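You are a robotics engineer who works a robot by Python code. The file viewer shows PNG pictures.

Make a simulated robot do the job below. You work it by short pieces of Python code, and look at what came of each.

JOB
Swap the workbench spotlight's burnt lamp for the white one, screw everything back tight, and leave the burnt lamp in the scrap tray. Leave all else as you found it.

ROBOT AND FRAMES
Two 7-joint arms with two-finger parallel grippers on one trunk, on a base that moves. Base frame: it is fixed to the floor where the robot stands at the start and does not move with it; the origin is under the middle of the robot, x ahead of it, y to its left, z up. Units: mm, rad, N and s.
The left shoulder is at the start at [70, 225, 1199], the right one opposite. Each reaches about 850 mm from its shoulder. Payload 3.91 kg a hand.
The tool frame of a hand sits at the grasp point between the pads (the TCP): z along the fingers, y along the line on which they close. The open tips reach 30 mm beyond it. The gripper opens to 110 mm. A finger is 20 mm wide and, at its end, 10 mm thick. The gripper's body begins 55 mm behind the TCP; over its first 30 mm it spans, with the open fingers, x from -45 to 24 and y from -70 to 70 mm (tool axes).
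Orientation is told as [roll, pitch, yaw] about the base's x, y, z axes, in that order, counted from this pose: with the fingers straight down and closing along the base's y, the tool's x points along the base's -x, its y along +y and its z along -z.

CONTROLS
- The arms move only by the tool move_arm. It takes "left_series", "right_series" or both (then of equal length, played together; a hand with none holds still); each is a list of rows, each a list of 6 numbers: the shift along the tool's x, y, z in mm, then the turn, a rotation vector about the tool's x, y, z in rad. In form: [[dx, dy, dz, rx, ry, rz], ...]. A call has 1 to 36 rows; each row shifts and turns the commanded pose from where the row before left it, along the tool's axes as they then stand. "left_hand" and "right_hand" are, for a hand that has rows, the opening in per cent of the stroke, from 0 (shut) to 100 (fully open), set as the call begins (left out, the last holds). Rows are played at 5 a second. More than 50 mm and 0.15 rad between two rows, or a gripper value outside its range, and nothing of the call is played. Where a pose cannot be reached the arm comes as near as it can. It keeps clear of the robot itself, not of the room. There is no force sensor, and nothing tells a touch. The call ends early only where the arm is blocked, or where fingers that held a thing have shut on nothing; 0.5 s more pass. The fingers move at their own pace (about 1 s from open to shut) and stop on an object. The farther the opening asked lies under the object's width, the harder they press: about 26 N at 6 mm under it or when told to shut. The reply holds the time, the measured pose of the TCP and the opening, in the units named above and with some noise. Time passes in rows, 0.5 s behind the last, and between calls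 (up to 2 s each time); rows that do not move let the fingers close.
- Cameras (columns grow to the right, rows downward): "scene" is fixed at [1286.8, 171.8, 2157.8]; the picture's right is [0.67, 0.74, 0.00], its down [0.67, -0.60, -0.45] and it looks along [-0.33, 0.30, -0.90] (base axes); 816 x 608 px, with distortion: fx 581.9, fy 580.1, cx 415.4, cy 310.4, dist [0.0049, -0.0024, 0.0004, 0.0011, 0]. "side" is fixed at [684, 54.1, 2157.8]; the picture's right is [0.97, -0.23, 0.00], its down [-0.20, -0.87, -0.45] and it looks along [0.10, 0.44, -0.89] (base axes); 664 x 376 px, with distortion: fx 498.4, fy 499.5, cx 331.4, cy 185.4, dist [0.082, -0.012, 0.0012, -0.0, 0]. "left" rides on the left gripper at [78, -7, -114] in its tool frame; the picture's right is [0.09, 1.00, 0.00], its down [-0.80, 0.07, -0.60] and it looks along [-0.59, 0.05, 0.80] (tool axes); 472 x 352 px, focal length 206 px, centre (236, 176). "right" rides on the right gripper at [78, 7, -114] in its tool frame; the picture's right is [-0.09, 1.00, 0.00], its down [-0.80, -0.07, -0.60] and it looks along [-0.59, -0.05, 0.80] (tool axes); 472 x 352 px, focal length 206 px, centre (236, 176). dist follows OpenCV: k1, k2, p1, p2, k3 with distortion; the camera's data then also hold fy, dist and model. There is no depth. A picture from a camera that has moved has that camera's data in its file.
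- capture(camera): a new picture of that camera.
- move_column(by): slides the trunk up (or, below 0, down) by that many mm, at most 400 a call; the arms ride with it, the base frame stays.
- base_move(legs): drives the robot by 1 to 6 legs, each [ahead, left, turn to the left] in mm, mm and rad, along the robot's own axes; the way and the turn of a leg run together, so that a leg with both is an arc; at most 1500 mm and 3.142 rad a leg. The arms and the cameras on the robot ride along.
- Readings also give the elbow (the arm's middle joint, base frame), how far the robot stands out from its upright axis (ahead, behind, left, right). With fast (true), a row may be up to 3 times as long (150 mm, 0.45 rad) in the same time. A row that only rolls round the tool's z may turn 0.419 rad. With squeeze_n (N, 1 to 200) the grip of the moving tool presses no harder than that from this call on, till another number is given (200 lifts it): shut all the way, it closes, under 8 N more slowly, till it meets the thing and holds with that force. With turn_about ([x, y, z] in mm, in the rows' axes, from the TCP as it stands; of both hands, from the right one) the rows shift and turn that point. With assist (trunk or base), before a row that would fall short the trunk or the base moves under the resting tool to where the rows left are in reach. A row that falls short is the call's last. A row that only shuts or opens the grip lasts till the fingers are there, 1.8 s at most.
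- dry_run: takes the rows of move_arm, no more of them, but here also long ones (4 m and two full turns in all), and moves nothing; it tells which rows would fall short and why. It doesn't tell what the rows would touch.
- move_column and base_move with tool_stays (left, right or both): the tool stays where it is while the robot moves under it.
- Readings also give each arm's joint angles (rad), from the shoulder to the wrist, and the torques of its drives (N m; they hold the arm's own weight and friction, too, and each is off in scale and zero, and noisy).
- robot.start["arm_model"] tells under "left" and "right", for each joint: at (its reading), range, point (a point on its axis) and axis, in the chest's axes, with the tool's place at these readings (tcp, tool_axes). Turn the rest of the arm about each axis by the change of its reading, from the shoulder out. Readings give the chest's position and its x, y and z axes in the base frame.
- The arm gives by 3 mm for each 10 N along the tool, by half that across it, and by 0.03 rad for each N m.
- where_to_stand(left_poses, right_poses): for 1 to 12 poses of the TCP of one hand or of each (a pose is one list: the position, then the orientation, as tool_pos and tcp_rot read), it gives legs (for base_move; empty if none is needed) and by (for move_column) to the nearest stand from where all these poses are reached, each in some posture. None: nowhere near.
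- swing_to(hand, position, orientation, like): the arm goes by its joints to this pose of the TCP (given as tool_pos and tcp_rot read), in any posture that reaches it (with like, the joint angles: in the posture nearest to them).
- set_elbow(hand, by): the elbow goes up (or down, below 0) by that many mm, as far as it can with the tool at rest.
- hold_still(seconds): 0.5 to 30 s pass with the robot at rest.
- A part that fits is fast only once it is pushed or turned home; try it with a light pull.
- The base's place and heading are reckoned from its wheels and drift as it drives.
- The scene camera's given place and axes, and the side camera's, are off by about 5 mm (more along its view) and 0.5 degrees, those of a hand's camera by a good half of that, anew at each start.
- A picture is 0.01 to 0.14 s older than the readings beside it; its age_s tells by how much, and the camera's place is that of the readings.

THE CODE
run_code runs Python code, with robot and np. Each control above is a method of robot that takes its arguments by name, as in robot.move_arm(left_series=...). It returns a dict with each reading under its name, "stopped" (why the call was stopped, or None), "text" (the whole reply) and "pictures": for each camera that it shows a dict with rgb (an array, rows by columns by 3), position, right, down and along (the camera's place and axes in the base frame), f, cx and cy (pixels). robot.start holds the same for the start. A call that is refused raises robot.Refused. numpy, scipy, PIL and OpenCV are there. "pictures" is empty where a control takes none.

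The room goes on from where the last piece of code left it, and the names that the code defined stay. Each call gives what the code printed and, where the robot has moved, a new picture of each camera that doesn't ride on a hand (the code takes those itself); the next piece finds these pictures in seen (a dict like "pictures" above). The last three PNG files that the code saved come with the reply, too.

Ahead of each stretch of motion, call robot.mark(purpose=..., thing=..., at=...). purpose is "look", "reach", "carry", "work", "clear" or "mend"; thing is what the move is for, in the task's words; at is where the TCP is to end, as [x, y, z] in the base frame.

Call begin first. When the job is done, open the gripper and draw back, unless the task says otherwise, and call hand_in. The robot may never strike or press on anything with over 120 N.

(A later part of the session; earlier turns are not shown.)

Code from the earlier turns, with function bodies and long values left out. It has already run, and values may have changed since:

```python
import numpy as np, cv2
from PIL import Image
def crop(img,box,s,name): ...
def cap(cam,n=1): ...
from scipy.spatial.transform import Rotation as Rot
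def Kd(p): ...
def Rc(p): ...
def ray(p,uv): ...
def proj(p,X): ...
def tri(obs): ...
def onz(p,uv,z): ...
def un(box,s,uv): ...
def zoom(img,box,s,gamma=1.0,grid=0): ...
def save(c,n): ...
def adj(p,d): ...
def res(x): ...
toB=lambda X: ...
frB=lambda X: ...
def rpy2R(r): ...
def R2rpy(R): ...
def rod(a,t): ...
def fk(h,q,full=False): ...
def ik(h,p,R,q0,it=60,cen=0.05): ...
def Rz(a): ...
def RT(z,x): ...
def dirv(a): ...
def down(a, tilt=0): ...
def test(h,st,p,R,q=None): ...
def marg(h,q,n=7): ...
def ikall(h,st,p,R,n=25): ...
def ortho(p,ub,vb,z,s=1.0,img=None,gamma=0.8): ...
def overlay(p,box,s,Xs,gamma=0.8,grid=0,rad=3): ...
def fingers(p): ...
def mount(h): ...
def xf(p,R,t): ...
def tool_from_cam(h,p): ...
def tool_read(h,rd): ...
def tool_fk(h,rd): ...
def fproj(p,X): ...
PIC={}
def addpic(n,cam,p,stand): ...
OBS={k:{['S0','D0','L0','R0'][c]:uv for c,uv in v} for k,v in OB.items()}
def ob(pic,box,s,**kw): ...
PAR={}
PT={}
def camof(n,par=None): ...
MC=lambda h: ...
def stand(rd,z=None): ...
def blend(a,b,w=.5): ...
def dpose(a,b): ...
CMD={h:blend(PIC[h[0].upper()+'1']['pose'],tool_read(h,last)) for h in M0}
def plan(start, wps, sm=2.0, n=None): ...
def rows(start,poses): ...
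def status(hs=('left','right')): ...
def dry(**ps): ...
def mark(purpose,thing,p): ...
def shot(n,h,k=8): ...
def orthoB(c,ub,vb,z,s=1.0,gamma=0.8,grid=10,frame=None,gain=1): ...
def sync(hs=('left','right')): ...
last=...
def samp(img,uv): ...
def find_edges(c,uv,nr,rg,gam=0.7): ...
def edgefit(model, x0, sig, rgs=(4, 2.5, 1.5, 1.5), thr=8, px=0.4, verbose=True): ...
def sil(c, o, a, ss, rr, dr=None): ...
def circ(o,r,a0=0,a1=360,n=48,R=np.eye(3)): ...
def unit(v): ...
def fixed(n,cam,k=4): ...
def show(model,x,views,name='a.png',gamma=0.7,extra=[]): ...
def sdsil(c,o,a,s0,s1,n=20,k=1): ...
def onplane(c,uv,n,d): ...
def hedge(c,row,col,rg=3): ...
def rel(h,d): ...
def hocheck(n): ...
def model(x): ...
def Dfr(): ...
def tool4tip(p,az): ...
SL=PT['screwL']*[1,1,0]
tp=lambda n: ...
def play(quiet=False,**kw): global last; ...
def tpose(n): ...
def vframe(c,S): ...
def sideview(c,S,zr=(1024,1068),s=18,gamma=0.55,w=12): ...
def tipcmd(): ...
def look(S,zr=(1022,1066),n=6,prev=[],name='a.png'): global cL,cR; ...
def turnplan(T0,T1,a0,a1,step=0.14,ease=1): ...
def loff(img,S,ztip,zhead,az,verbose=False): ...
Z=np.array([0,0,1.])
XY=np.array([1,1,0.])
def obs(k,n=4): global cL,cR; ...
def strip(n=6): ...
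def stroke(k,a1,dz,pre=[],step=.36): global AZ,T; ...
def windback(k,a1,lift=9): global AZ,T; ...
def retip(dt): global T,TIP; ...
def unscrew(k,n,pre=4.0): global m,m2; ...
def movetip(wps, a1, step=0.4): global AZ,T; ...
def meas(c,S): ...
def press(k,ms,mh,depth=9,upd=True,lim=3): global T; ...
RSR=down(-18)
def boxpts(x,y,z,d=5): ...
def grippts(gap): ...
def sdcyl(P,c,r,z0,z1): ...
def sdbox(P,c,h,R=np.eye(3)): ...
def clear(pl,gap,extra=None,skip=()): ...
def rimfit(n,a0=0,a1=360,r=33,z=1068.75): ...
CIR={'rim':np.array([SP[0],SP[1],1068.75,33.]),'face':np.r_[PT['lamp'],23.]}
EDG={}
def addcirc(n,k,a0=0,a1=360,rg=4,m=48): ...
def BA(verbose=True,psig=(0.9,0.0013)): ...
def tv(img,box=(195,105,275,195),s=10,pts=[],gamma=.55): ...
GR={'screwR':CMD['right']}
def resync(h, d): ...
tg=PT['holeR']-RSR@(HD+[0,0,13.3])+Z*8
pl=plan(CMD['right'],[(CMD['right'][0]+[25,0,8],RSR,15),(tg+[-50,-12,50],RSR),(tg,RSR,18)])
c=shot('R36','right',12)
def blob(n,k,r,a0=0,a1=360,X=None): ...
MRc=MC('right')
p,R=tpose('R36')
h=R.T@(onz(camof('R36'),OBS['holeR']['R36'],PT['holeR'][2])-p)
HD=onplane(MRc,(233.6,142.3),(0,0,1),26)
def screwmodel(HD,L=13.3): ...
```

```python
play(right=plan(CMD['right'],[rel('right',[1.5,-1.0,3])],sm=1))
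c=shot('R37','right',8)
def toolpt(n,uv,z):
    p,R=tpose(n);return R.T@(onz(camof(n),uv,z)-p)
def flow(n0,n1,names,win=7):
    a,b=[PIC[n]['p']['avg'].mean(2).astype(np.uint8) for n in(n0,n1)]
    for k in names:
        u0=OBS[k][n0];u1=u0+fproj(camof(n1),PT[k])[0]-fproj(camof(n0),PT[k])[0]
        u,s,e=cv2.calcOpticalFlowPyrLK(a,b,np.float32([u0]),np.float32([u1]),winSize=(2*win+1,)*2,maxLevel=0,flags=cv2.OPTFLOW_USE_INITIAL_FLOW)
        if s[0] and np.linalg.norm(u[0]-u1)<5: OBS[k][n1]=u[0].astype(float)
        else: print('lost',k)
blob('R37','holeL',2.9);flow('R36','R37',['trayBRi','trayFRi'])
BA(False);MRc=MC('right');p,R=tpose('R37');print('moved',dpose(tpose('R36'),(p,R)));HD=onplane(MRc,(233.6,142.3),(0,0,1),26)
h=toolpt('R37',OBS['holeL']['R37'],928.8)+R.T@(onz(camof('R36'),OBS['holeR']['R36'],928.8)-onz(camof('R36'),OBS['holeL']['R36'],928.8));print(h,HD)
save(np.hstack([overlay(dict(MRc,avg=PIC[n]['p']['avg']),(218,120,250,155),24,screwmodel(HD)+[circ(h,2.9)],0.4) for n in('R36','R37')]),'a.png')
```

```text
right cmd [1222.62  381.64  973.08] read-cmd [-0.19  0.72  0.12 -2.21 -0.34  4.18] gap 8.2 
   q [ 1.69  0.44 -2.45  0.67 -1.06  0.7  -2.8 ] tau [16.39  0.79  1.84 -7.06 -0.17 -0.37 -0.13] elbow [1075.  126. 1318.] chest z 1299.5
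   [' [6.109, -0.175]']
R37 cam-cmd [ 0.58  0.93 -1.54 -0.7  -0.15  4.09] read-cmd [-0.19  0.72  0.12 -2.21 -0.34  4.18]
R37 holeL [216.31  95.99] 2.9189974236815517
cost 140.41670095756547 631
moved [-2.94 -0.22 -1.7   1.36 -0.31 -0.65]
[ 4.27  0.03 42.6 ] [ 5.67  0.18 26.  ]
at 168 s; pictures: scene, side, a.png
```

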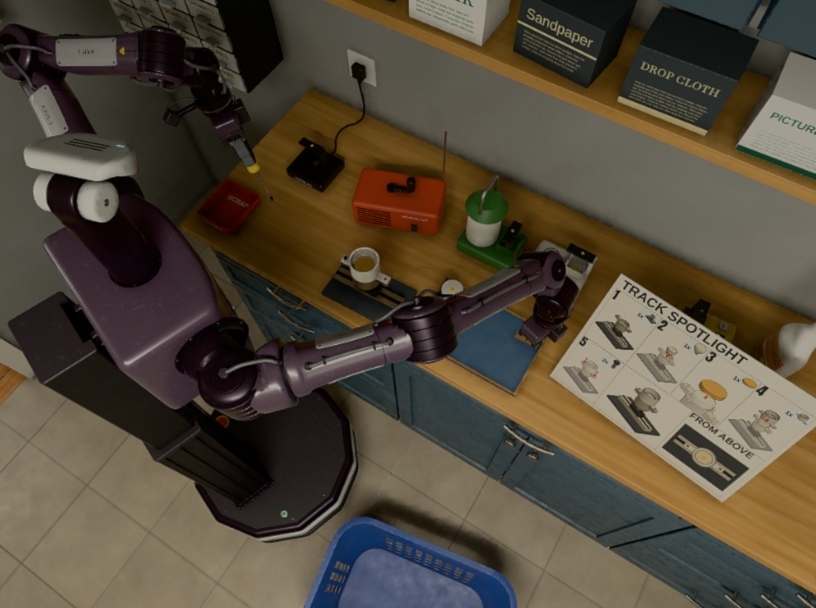

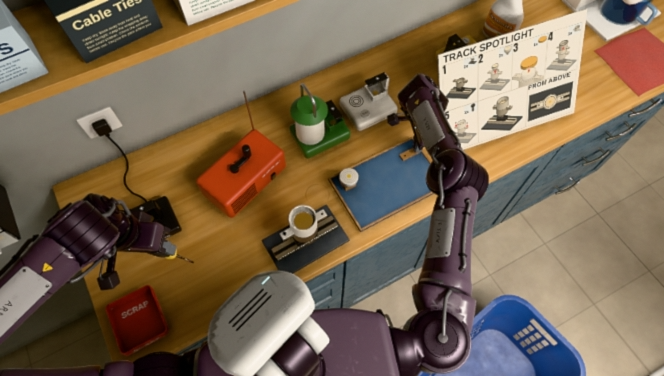

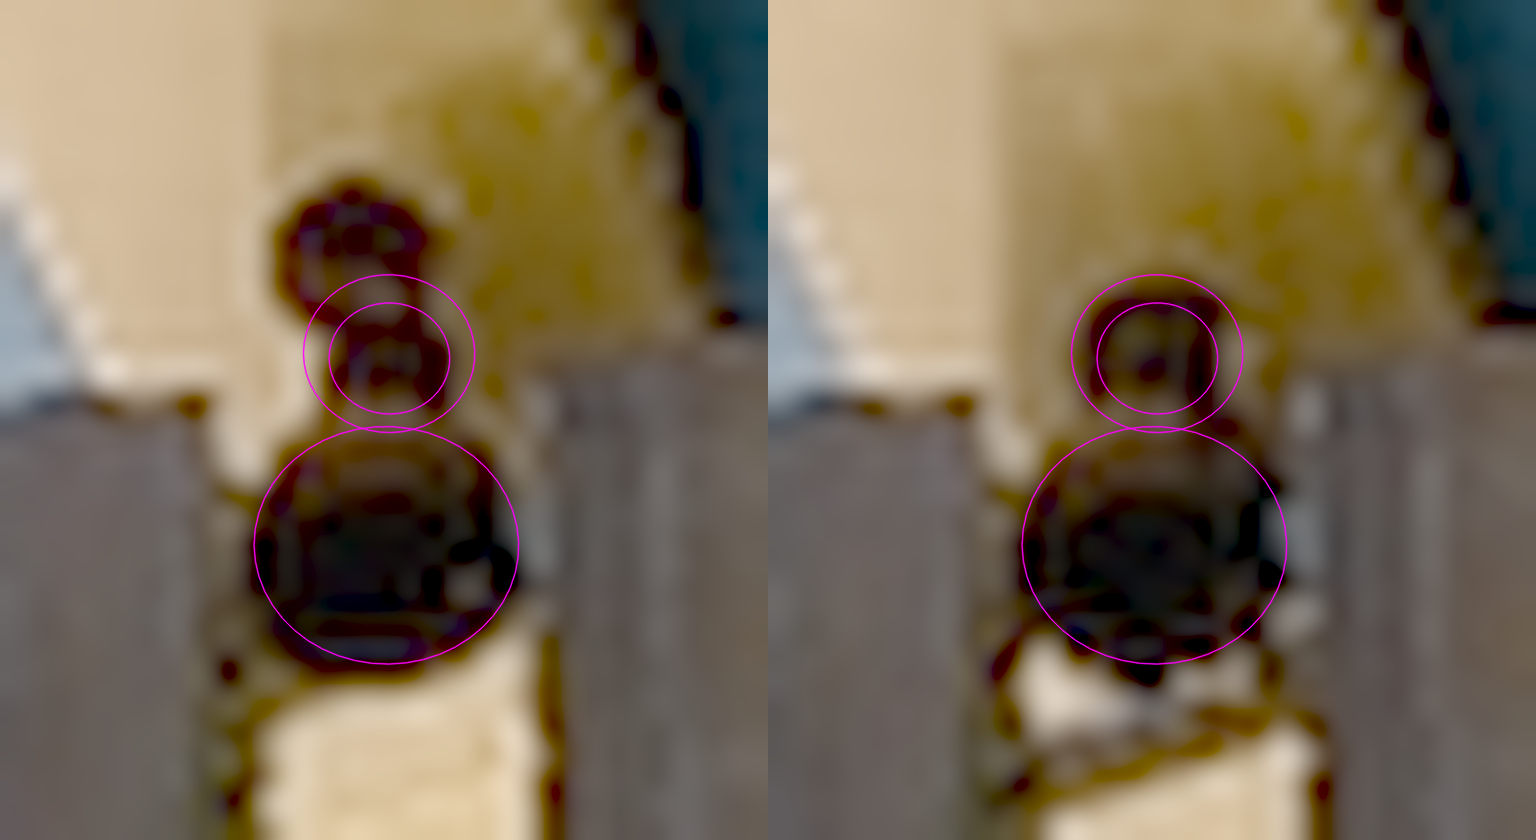

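```python
play(right=[rel('right',[-.9,0,1]),rel('right',[-1.1,0,3.2]),rel('right',[-1.1,0,5.4]),rel('right',[-1.1,0,7.5])])
def atholder(n,prev,k='holeR',ref='R36'):
    global MRc
    blob(n,'holeL',2.9);flow(prev,n,['trayBRi','trayFRi'])
    BA(False);MRc=MC('right');p,R=tpose(n);print('moved',dpose(tpose(prev),(p,R)))
    h=toolpt(n,OBS['holeL'][n],928.8)+R.T@(onz(camof(ref),OBS[k][ref],928.8)-onz(camof(ref),OBS['holeL'][ref],928.8));print(h,HD)
    save(np.hstack([overlay(dict(MRc,avg=PIC[m]['p']['avg']),(218,120,250,155),24,screwmodel(HD)+([circ(h,2.9)] if m==n else []),0.4) for m in(prev,n)]),'a.png');return h
c=shot('R38','right',8);h=atholder('R38','R37')
```

```text
right cmd [1223.67  381.3   965.58] read-cmd [ 2.24 -0.6   0.62 -1.6   1.57  4.18] gap 8.2 
   q [ 1.67  0.44 -2.46  0.66 -1.05  0.7  -2.8 ] tau [15.98  0.9   1.71 -7.01 -0.05 -0.35 -0.05] elbow [1075.  125. 1310.] chest z 1299.5
   [' [6.109, -0.175]']
R38 cam-cmd [ 2.46 -0.55 -0.98 -1.27  0.56  2.44] read-cmd [ 2.24 -0.6   0.62 -1.6   1.57  4.18]
R38 holeL [215.94  94.85] 2.946972551493955
cost 141.2348319098206 637
moved [ 2.44 -1.45 -6.85 -0.22  1.32 -0.51]
[ 6.82  0.65 35.96] [ 5.67  0.18 26.  ]
at 169 s; pictures: scene, side, a.png
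```

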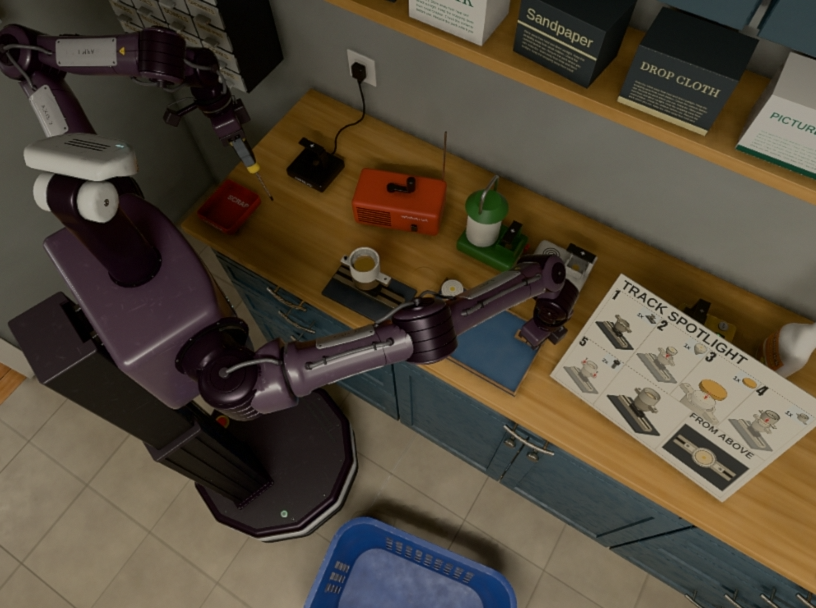

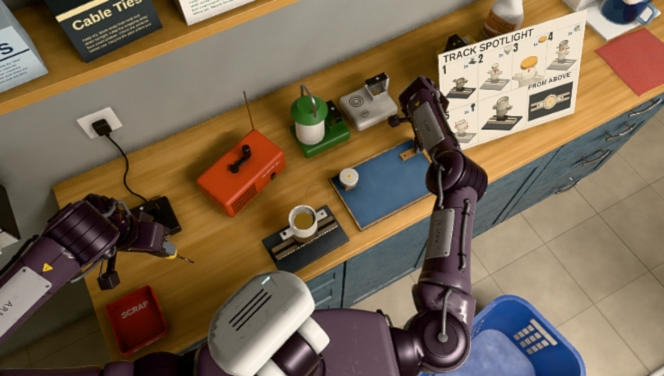

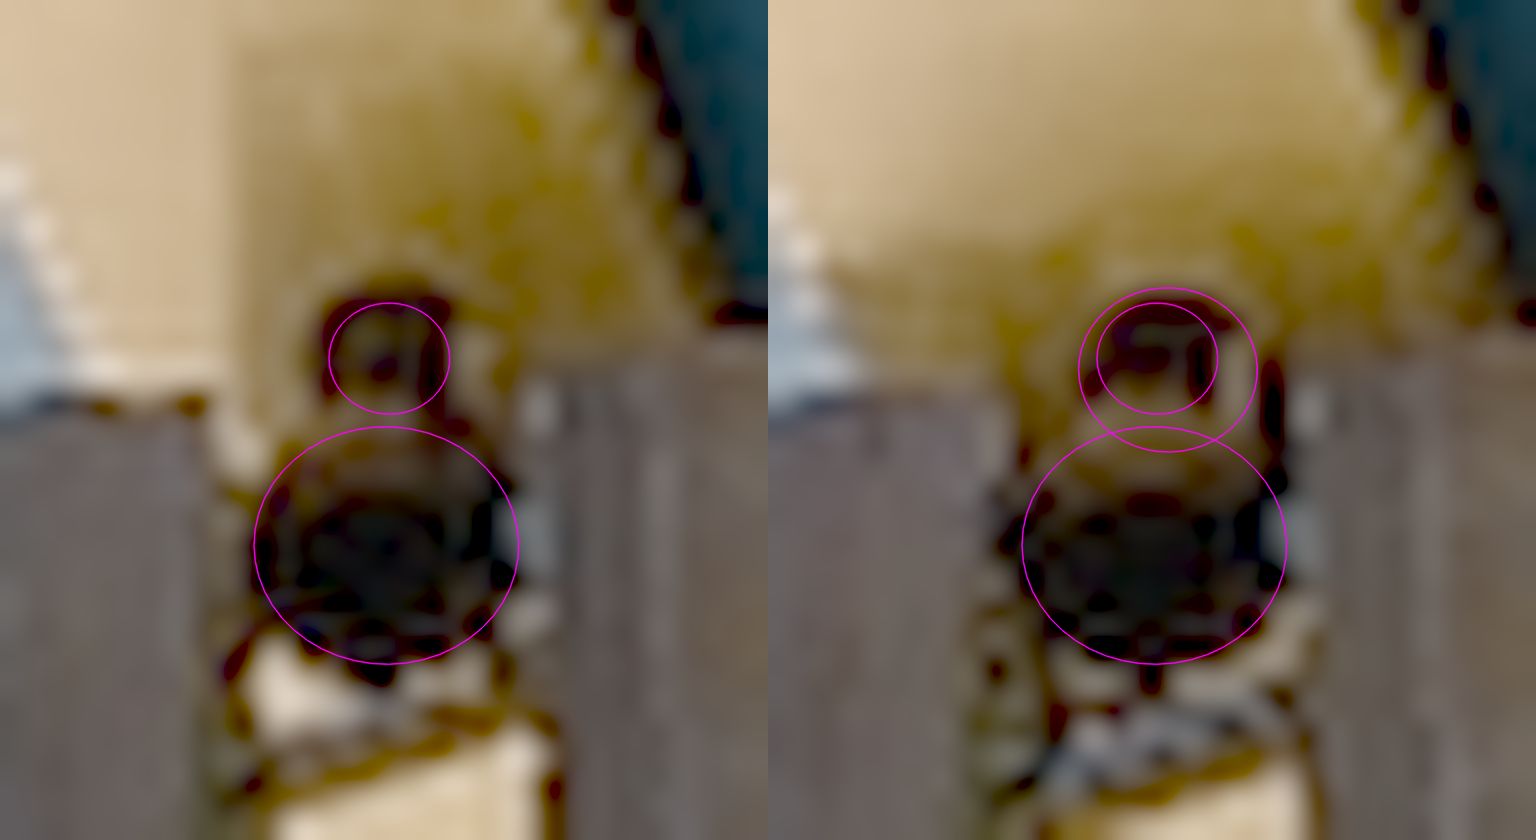

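```python
play(right=[rel('right',[.35,.2,1.5]),rel('right',[.35,.2,3.2]),rel('right',[.35,.2,4.5])])
c=shot('R39','right',8);h=atholder('R39','R38')
```

```text
right cmd [1223.4   381.59  961.08] read-cmd [ 0.75 -0.16  1.82  0.31  0.95  4.18] gap 8.2 
   q [ 1.67  0.45 -2.45  0.66 -1.04  0.69 -2.8 ] tau [14.42  0.45  0.91 -6.84 -0.15 -0.31 -0.09] elbow [1077.  128. 1310.] chest z 1299.6
   [' [6.109, -0.175]']
R39 cam-cmd [-0.22  0.1   0.73  0.31  1.16  4.01] read-cmd [ 0.75 -0.16  1.82  0.31  0.95  4.18]
R39 holeL [216.38  97.45] 2.8919738004061433
cost 141.90890779388536 643
moved [-1.15 -0.14 -2.93  1.7  -0.04  0.58]
[ 5.8   1.03 33.17] [ 5.67  0.18 26.  ]
at 170 s; pictures: scene, side, a.png
```

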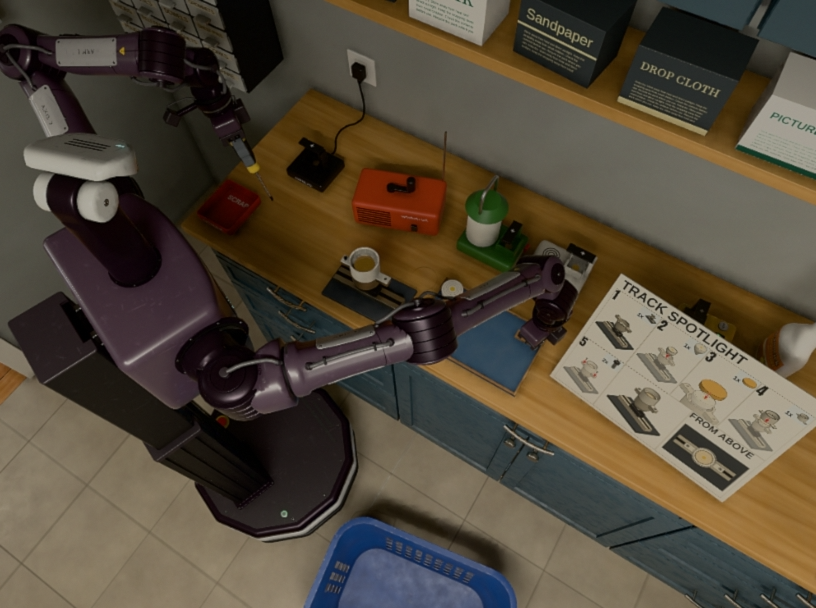

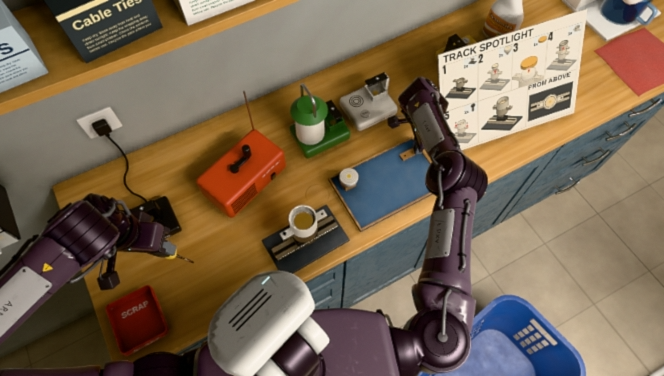

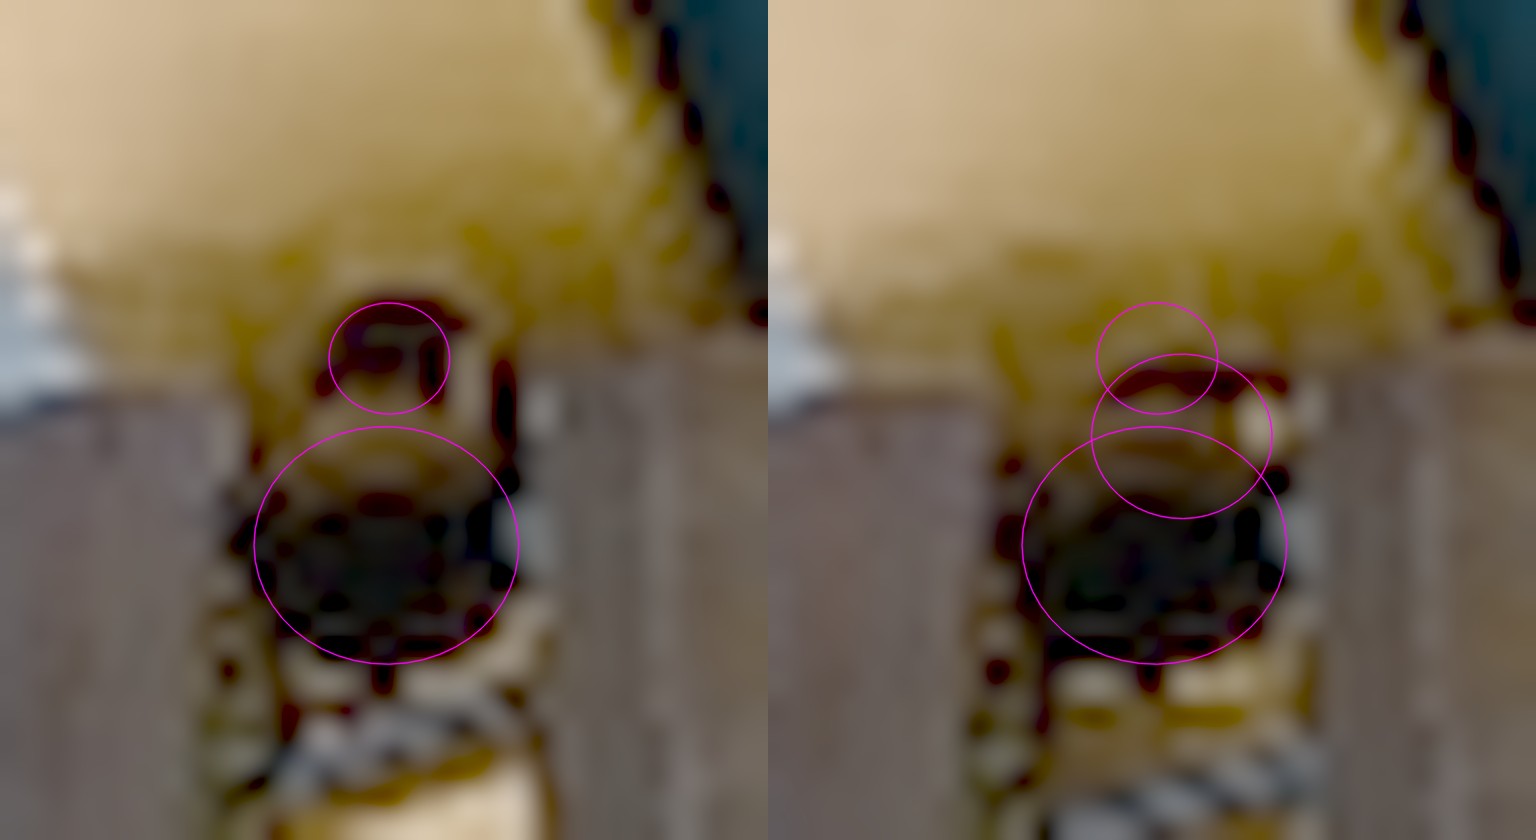

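```python
GR['holeR']=CMD['right']
mark('clear','right screw',CMD['right'][0]+Z*30)
play(right=[CMD['right']],right_gap=15,quiet=True)
c0=shot('R40','right',8)
RSL=down(-6);pSL=SL+RSL[:,0]*2+Z*1062
pl=plan(CMD['right'],[(CMD['right'][0]+Z*25,None,12),((1090,360,1060),None),((890,305,1125),RSL),(pSL+[5,0,63],RSL,30),(pSL+Z*22,RSL,15)])
clear(pl,15);d=dry(right=pl);mark('reach','left screw',pSL)
play(right=pl)
c=shot('R41','right',12)
save(np.hstack([tv(c0['avg']),overlay(c,(110,0,350,225),4,list(PT.values())+[circ(CIR['rim'][:3],33)],grid=10)]),'a.png')
```

```text
R40 cam-cmd [-0.02 -1.11 -0.75 -2.48  0.75  3.89] read-cmd [ 1.73 -1.08 -0.28 -1.6   1.57  4.18]
clear {'body': (28.9, 19), 'hood': (8.5, 17), 'ears': (23.0, 19), 'card': (15.4, 1), 'bench': (22.3, 0)}
dry 20 every row is in reach
right cmd [ 769.2  298.  1084. ] read-cmd [ 0.78 -0.95 -0.2  -2.41 -3.77 -2.26] gap 15.3 
   q [ 2.07  0.2  -1.94  1.86 -1.19  0.39 -1.72] tau [11.5   3.77  4.57 -4.58 -0.13 -0.21 -0.14] elbow [1005.  137. 1437.] chest z 1299.5
   [' [4.712, -1.396]']
R41 cam-cmd [ 0.01 -1.15 -2.13 -1.05  0.63 -1.92] read-cmd [ 0.78 -0.95 -0.2  -2.41 -3.77 -2.26]
at 176 s; pictures: scene, side, a.png
```

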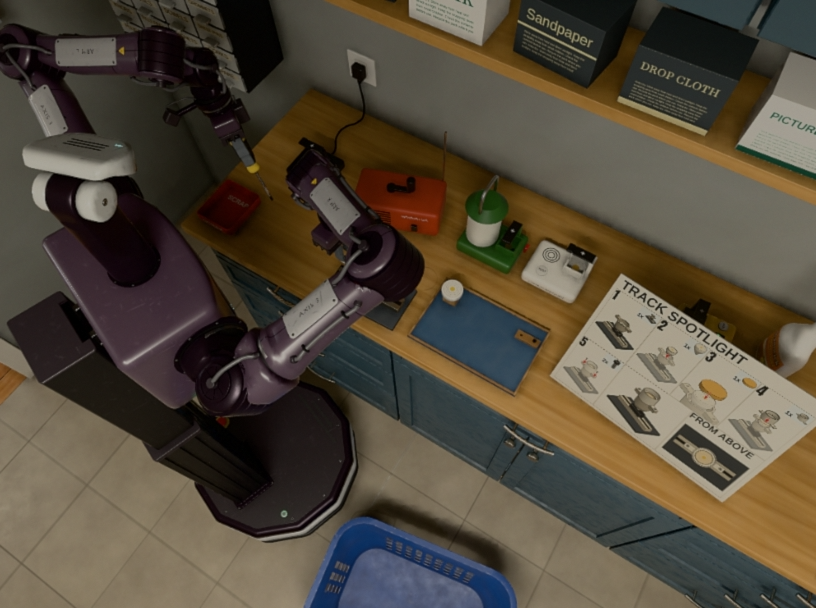

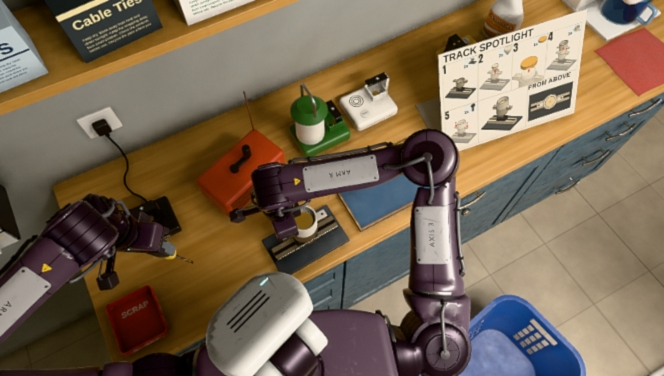

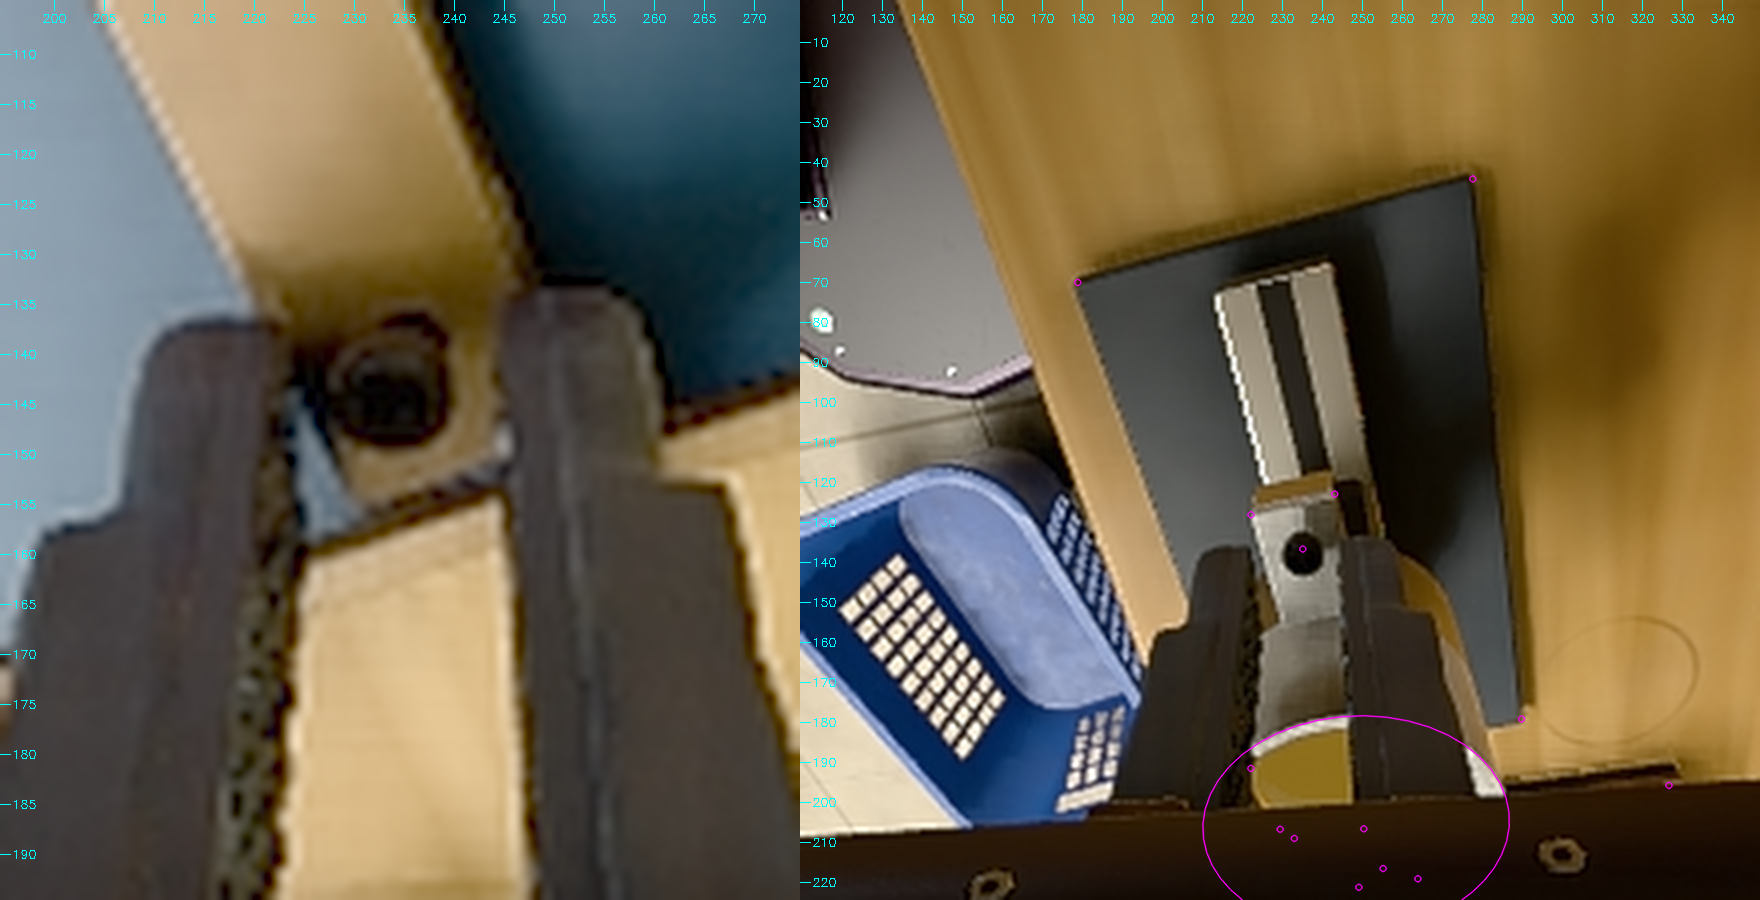

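```python
ob('R41',(110,0),4,plateFL=(1076-800,282),plateBL=(1473-800,176),plateBR=(1520-800,722))
BA(False);print(PAR['poseR41']*[1,1,1,1e3,1e3,1e3])
h=toolpt('R41',un((110,0),4,(1303-800,555)),1036.4);print(h)
tg=rel('right',h-[-2,0,26]);w=(CMD['right'][0]*Z+tg[0]*XY-Z*6,tg[1],8)
play(right=plan(CMD['right'],[w,tg+(8,)],sm=1.5))
c=shot('R42','right',8);flow('R41','R42',['plateFL','plateBL','plateBR']);BA(False);print(tpose('R42')[0])
save(np.hstack([overlay(camof('R42'),(110,0,350,225),4,list(PT.values()),grid=10),tv(c['avg'],pts=[(-2,0,26)])]),'a.png')
```

```text
cost 143.9479713573548 649
[ 0.22  0.15 -0.72 -0.03  0.14  0.26]
[-1.04  0.95 45.71]
right cmd [ 768.34  299.04 1064.29] read-cmd [ 1.53 -1.96 -0.99 -2.41 -3.77 -2.26] gap 15.3 
   q [ 2.03  0.19 -1.96  1.85 -1.16  0.35 -1.72] tau [11.72  3.73  4.75 -3.78 -0.06 -0.3  -0.16] elbow [1001.  146. 1423.] chest z 1299.5
   [' [4.712, -1.396]']
R42 cam-cmd [ 0.46 -1.81 -0.79 -2.92 -0.71 -1.74] read-cmd [ 1.53 -1.96 -0.99 -2.41 -3.77 -2.26]
cost 145.93103170557106 655
[ 769.74  297.71 1062.94]
at 177 s; pictures: scene, side, a.png
```

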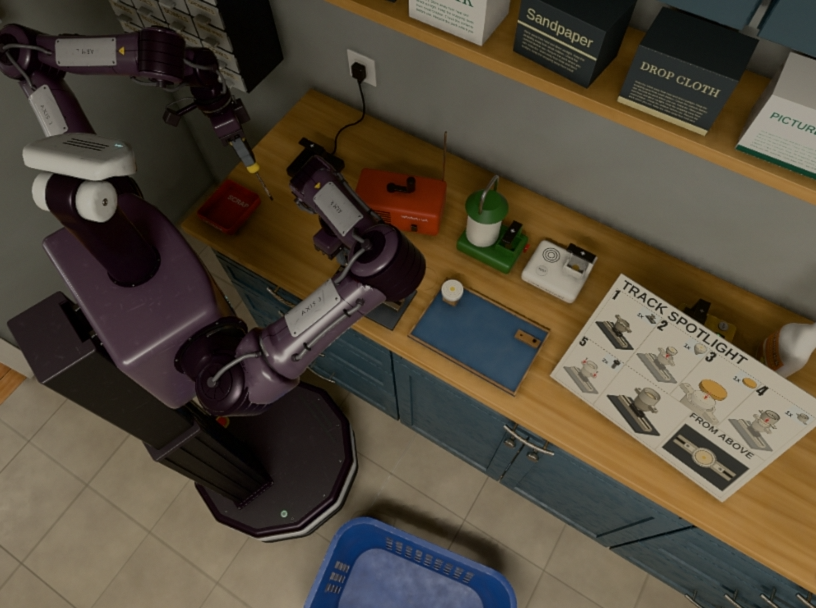

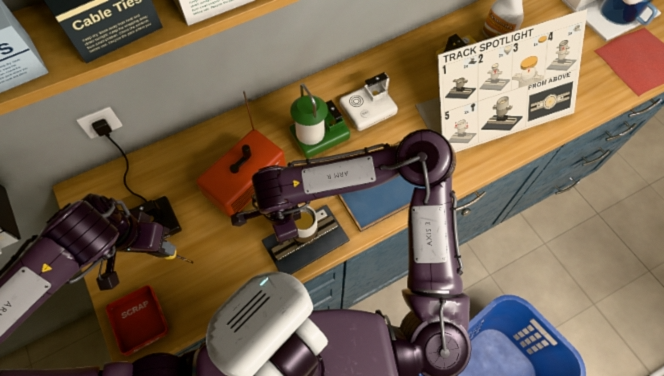

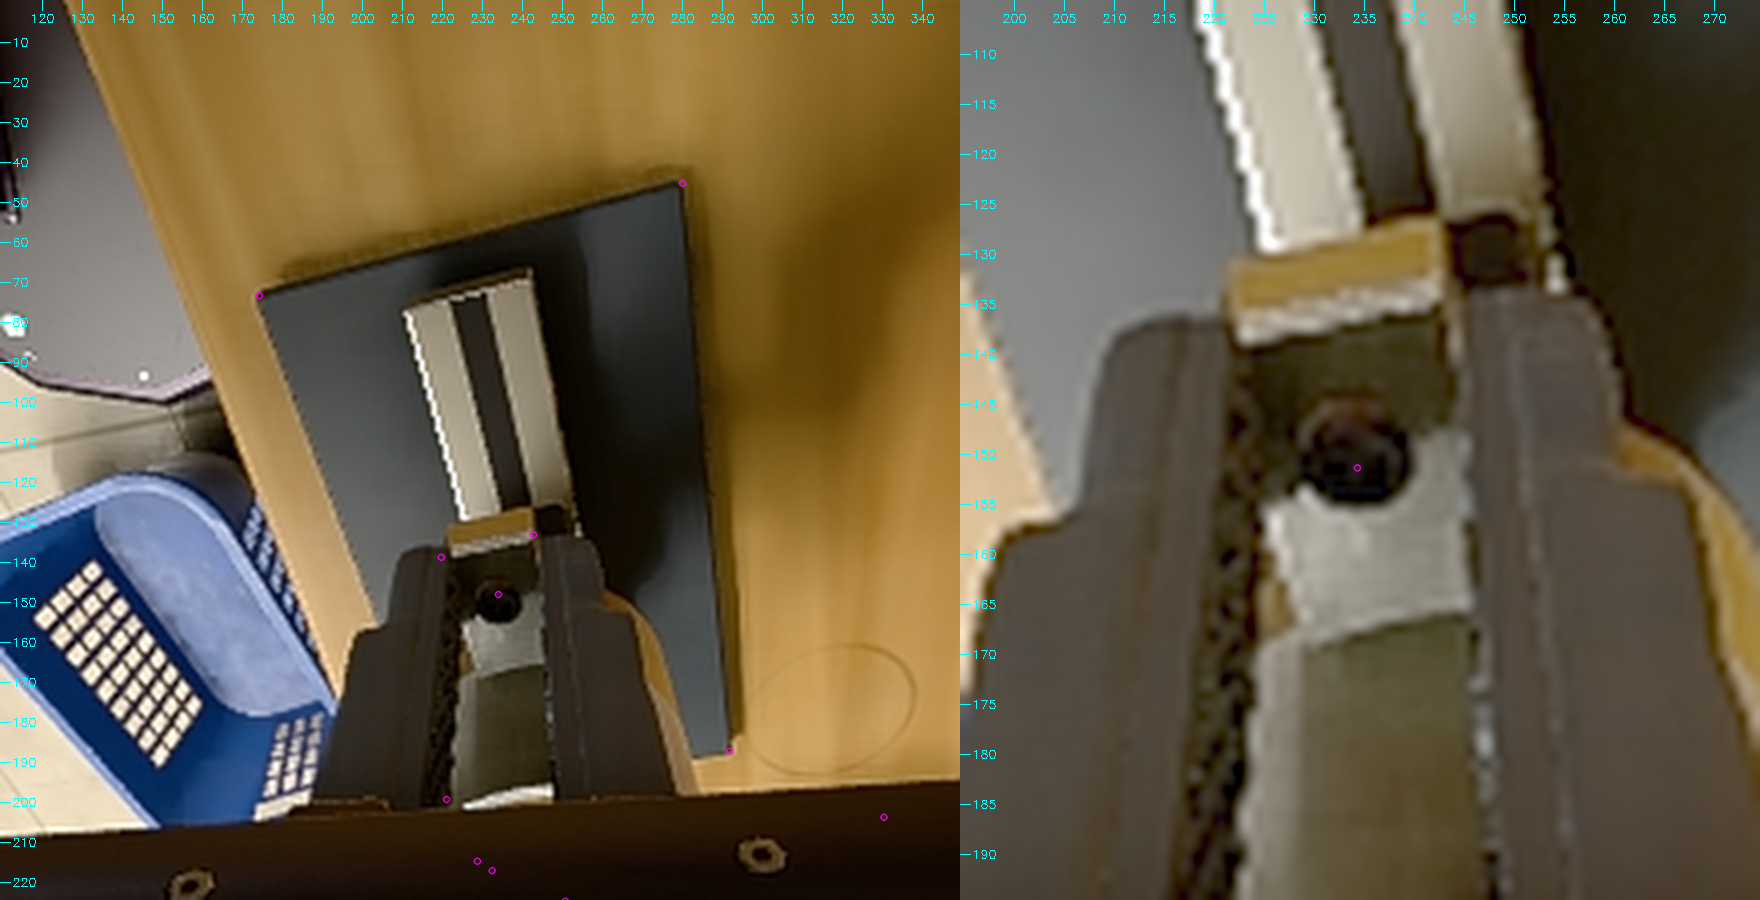

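```python
play(right=[CMD['right']],right_gap=0,squeeze_n=12,quiet=True);print(last['right_finger_gap'])
GR['screwL']=CMD['right'];c0=shot('R43','right',8)
if 7<last['right_finger_gap']<9.5:
    mark('carry','left screw',PT['holeL']*XY+Z*962)
    play(right=plan(CMD['right'],[(CMD['right'][0]+Z*16,None,5)],sm=1.5))
    c1=shot('R44','right',8)
    if 7<last['right_finger_gap']<9.5 and dpose(CMD['right'],PIC['R44']['pose'])[2]>-4:
        HD=np.array([-1,0,26.4])
        tg=PT['holeL']-RSR@(HD+[0,0,13.3])+[-1.2,0.2,7]
        pl=plan(CMD['right'],[(pSL+[0,0,64],None,20),((885,305,1128),RSL),(tg+[-60,-14,60],RSR),(tg,RSR,18)])
        clear(pl,9,boxpts((-3,1),(-2,2),(30,40)));d=dry(right=pl)
        play(right=pl)
        c=shot('R45','right',12)
        save(np.hstack([tv(c1['avg'],(205,110,265,200)),overlay(c,(110,0,350,225),4,list(PT.values()),grid=10),tv(c['avg'],(205,110,265,200))]),'a.png')
```

```text
8.1
R43 cam-cmd [ 1.4  -2.89 -1.01 -1.08  1.87  4.83] read-cmd [ 1.93 -2.39 -0.59 -0.2  -1.99  7.74]
right cmd [ 768.34  299.04 1080.29] read-cmd [ 0.71 -2.97 -0.29 -0.2  -1.99  7.74] gap 8.1 
   q [ 2.08  0.2  -1.95  1.86 -1.17  0.4  -1.73] tau [11.47  3.71  4.72 -4.16 -0.2  -0.2  -0.1 ] elbow [1002.  140. 1436.] chest z 1299.2
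   [' [4.712, -1.396]']
R44 cam-cmd [ 1.13 -2.5  -1.26 -1.9  -0.03  5.23] read-cmd [ 0.71 -2.97 -0.29 -0.2  -1.99  7.74]
clear {'body': (25.9, 0), 'hood': (10.9, 1), 'ears': (14.4, 0), 'bench': (24.0, 18)}
dry 19 every row is in reach
right cmd [1184.08  384.49  975.96] read-cmd [ 0.21  0.4   0.64 -2.83 -2.24  2.18] gap 8.1 
   q [ 1.74  0.49 -2.36  0.86 -1.09  0.56 -2.72] tau [15.75 -0.12  2.58 -5.92 -0.19 -0.32 -0.03] elbow [1087.  115. 1333.] chest z 1300.1
   [' [6.109, -0.349]']
R45 cam-cmd [-0.05  0.63 -1.25 -3.38 -1.49  1.23] read-cmd [ 0.21  0.4   0.64 -2.83 -2.24  2.18]
at 184 s; pictures: scene, side
```

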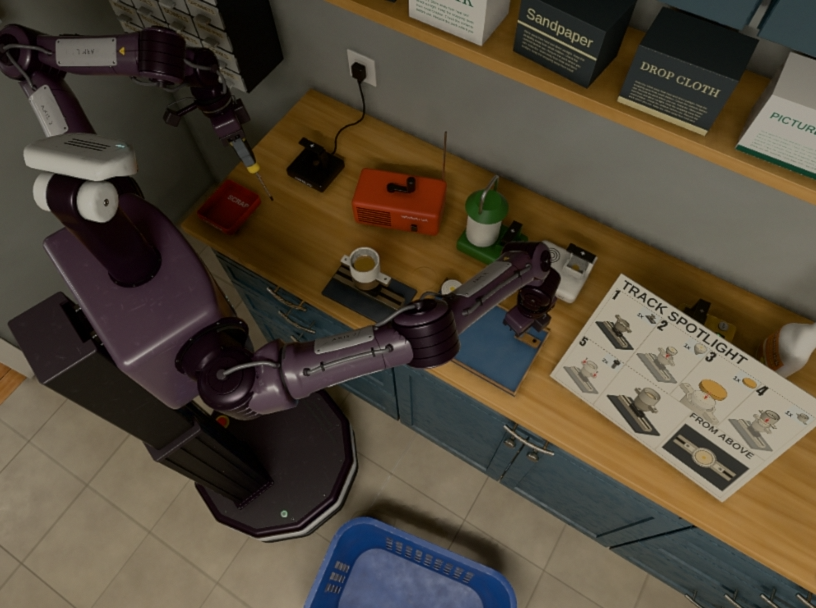

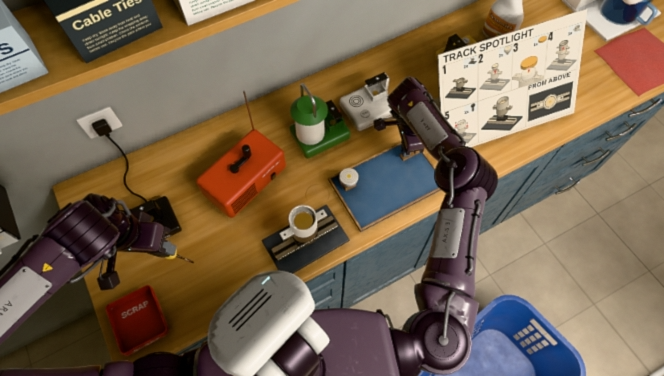

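```python
import itertools,os
_cnt=itertools.count()
def save(c,n):
    Image.fromarray(c if c.shape[1]<=1980 else cv2.resize(c,None,fx=1980/c.shape[1],fy=1980/c.shape[1],interpolation=cv2.INTER_AREA)).save(n)
    if c.shape[1]>1980: print('scaled by',1980/c.shape[1])
save(np.hstack([overlay(c,(110,0,350,225),4,list(PT.values()),grid=10),tv(c1['avg'],(210,110,260,200)),tv(c['avg'],(210,110,260,200))]),'b.png')
```

```text
at 184 s; pictures: b.png
```

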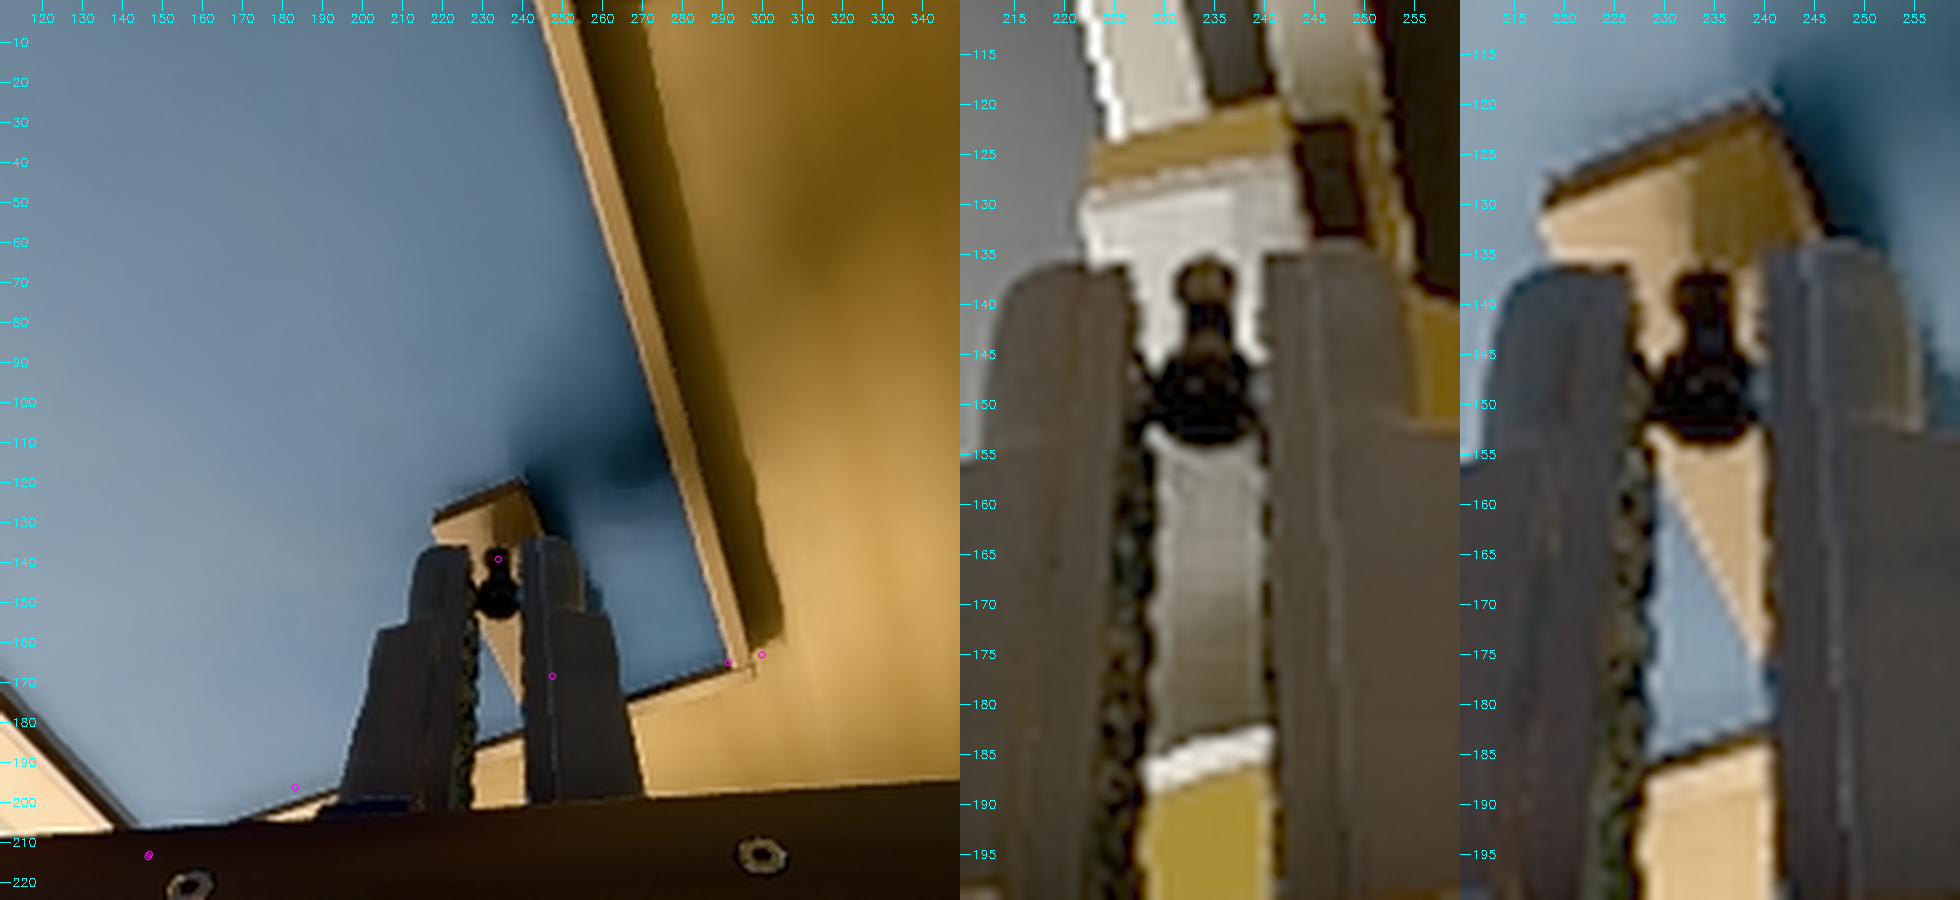

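```python
OBS['holeL']['R45']=np.array([233.9,139.4]);ob('R45',(110,0),4,trayBRi=(722,661));BA(False);MRc=MC('right')
h=toolpt('R45',OBS['holeL']['R45'],928.8);HD=onplane(MRc,(234.3,149),(0,0,1),26.4);print(h,HD)
d=(h-HD)*[.7,.7,0];dz=h[2]-34.5
play(right=[rel('right',d+[0,0,dz*s]) for s in(.15,.36,.55,.72,.87,1)])
c=shot('R46','right',8);flow('R45','R46',['trayBRi']);BA(False);print(dpose(tpose('R45'),tpose('R46')))
p,R=tpose('R46');h=R.T@(PT['holeL']-p);print(h)
save(np.hstack([overlay(dict(MRc,avg=PIC[m]['p']['avg']),(214,115,254,160),20,screwmodel(HD)+([circ(h,2.9)] if m=='R46' else []),0.4) for m in('R45','R46')]),'a.png')
```

```text
cost 148.4283330455184 659
[-2.89 -0.46 47.7 ] [-0.24  0.21 26.4 ]
right cmd [1185.7   383.47  962.76] read-cmd [ 0.61  0.51  1.24 -2.21 -0.34  2.18] gap 8.1 
   q [ 1.72  0.49 -2.36  0.84 -1.07  0.56 -2.72] tau [14.6   0.86  2.35 -6.12 -0.02 -0.42 -0.11] elbow [1085.  118. 1326.] chest z 1300.2
   [' [6.109, -0.349]']
R46 cam-cmd [-0.05  0.34  1.29 -3.55 -1.97 -1.34] read-cmd [ 0.61  0.51  1.24 -2.21 -0.34  2.18]
cost 149.06848871335083 661
[  2.69  -1.1  -11.92   0.15   0.7   -1.46]
[ 0.35 -0.54 35.15]
at 185 s; pictures: scene, side, a.png
```

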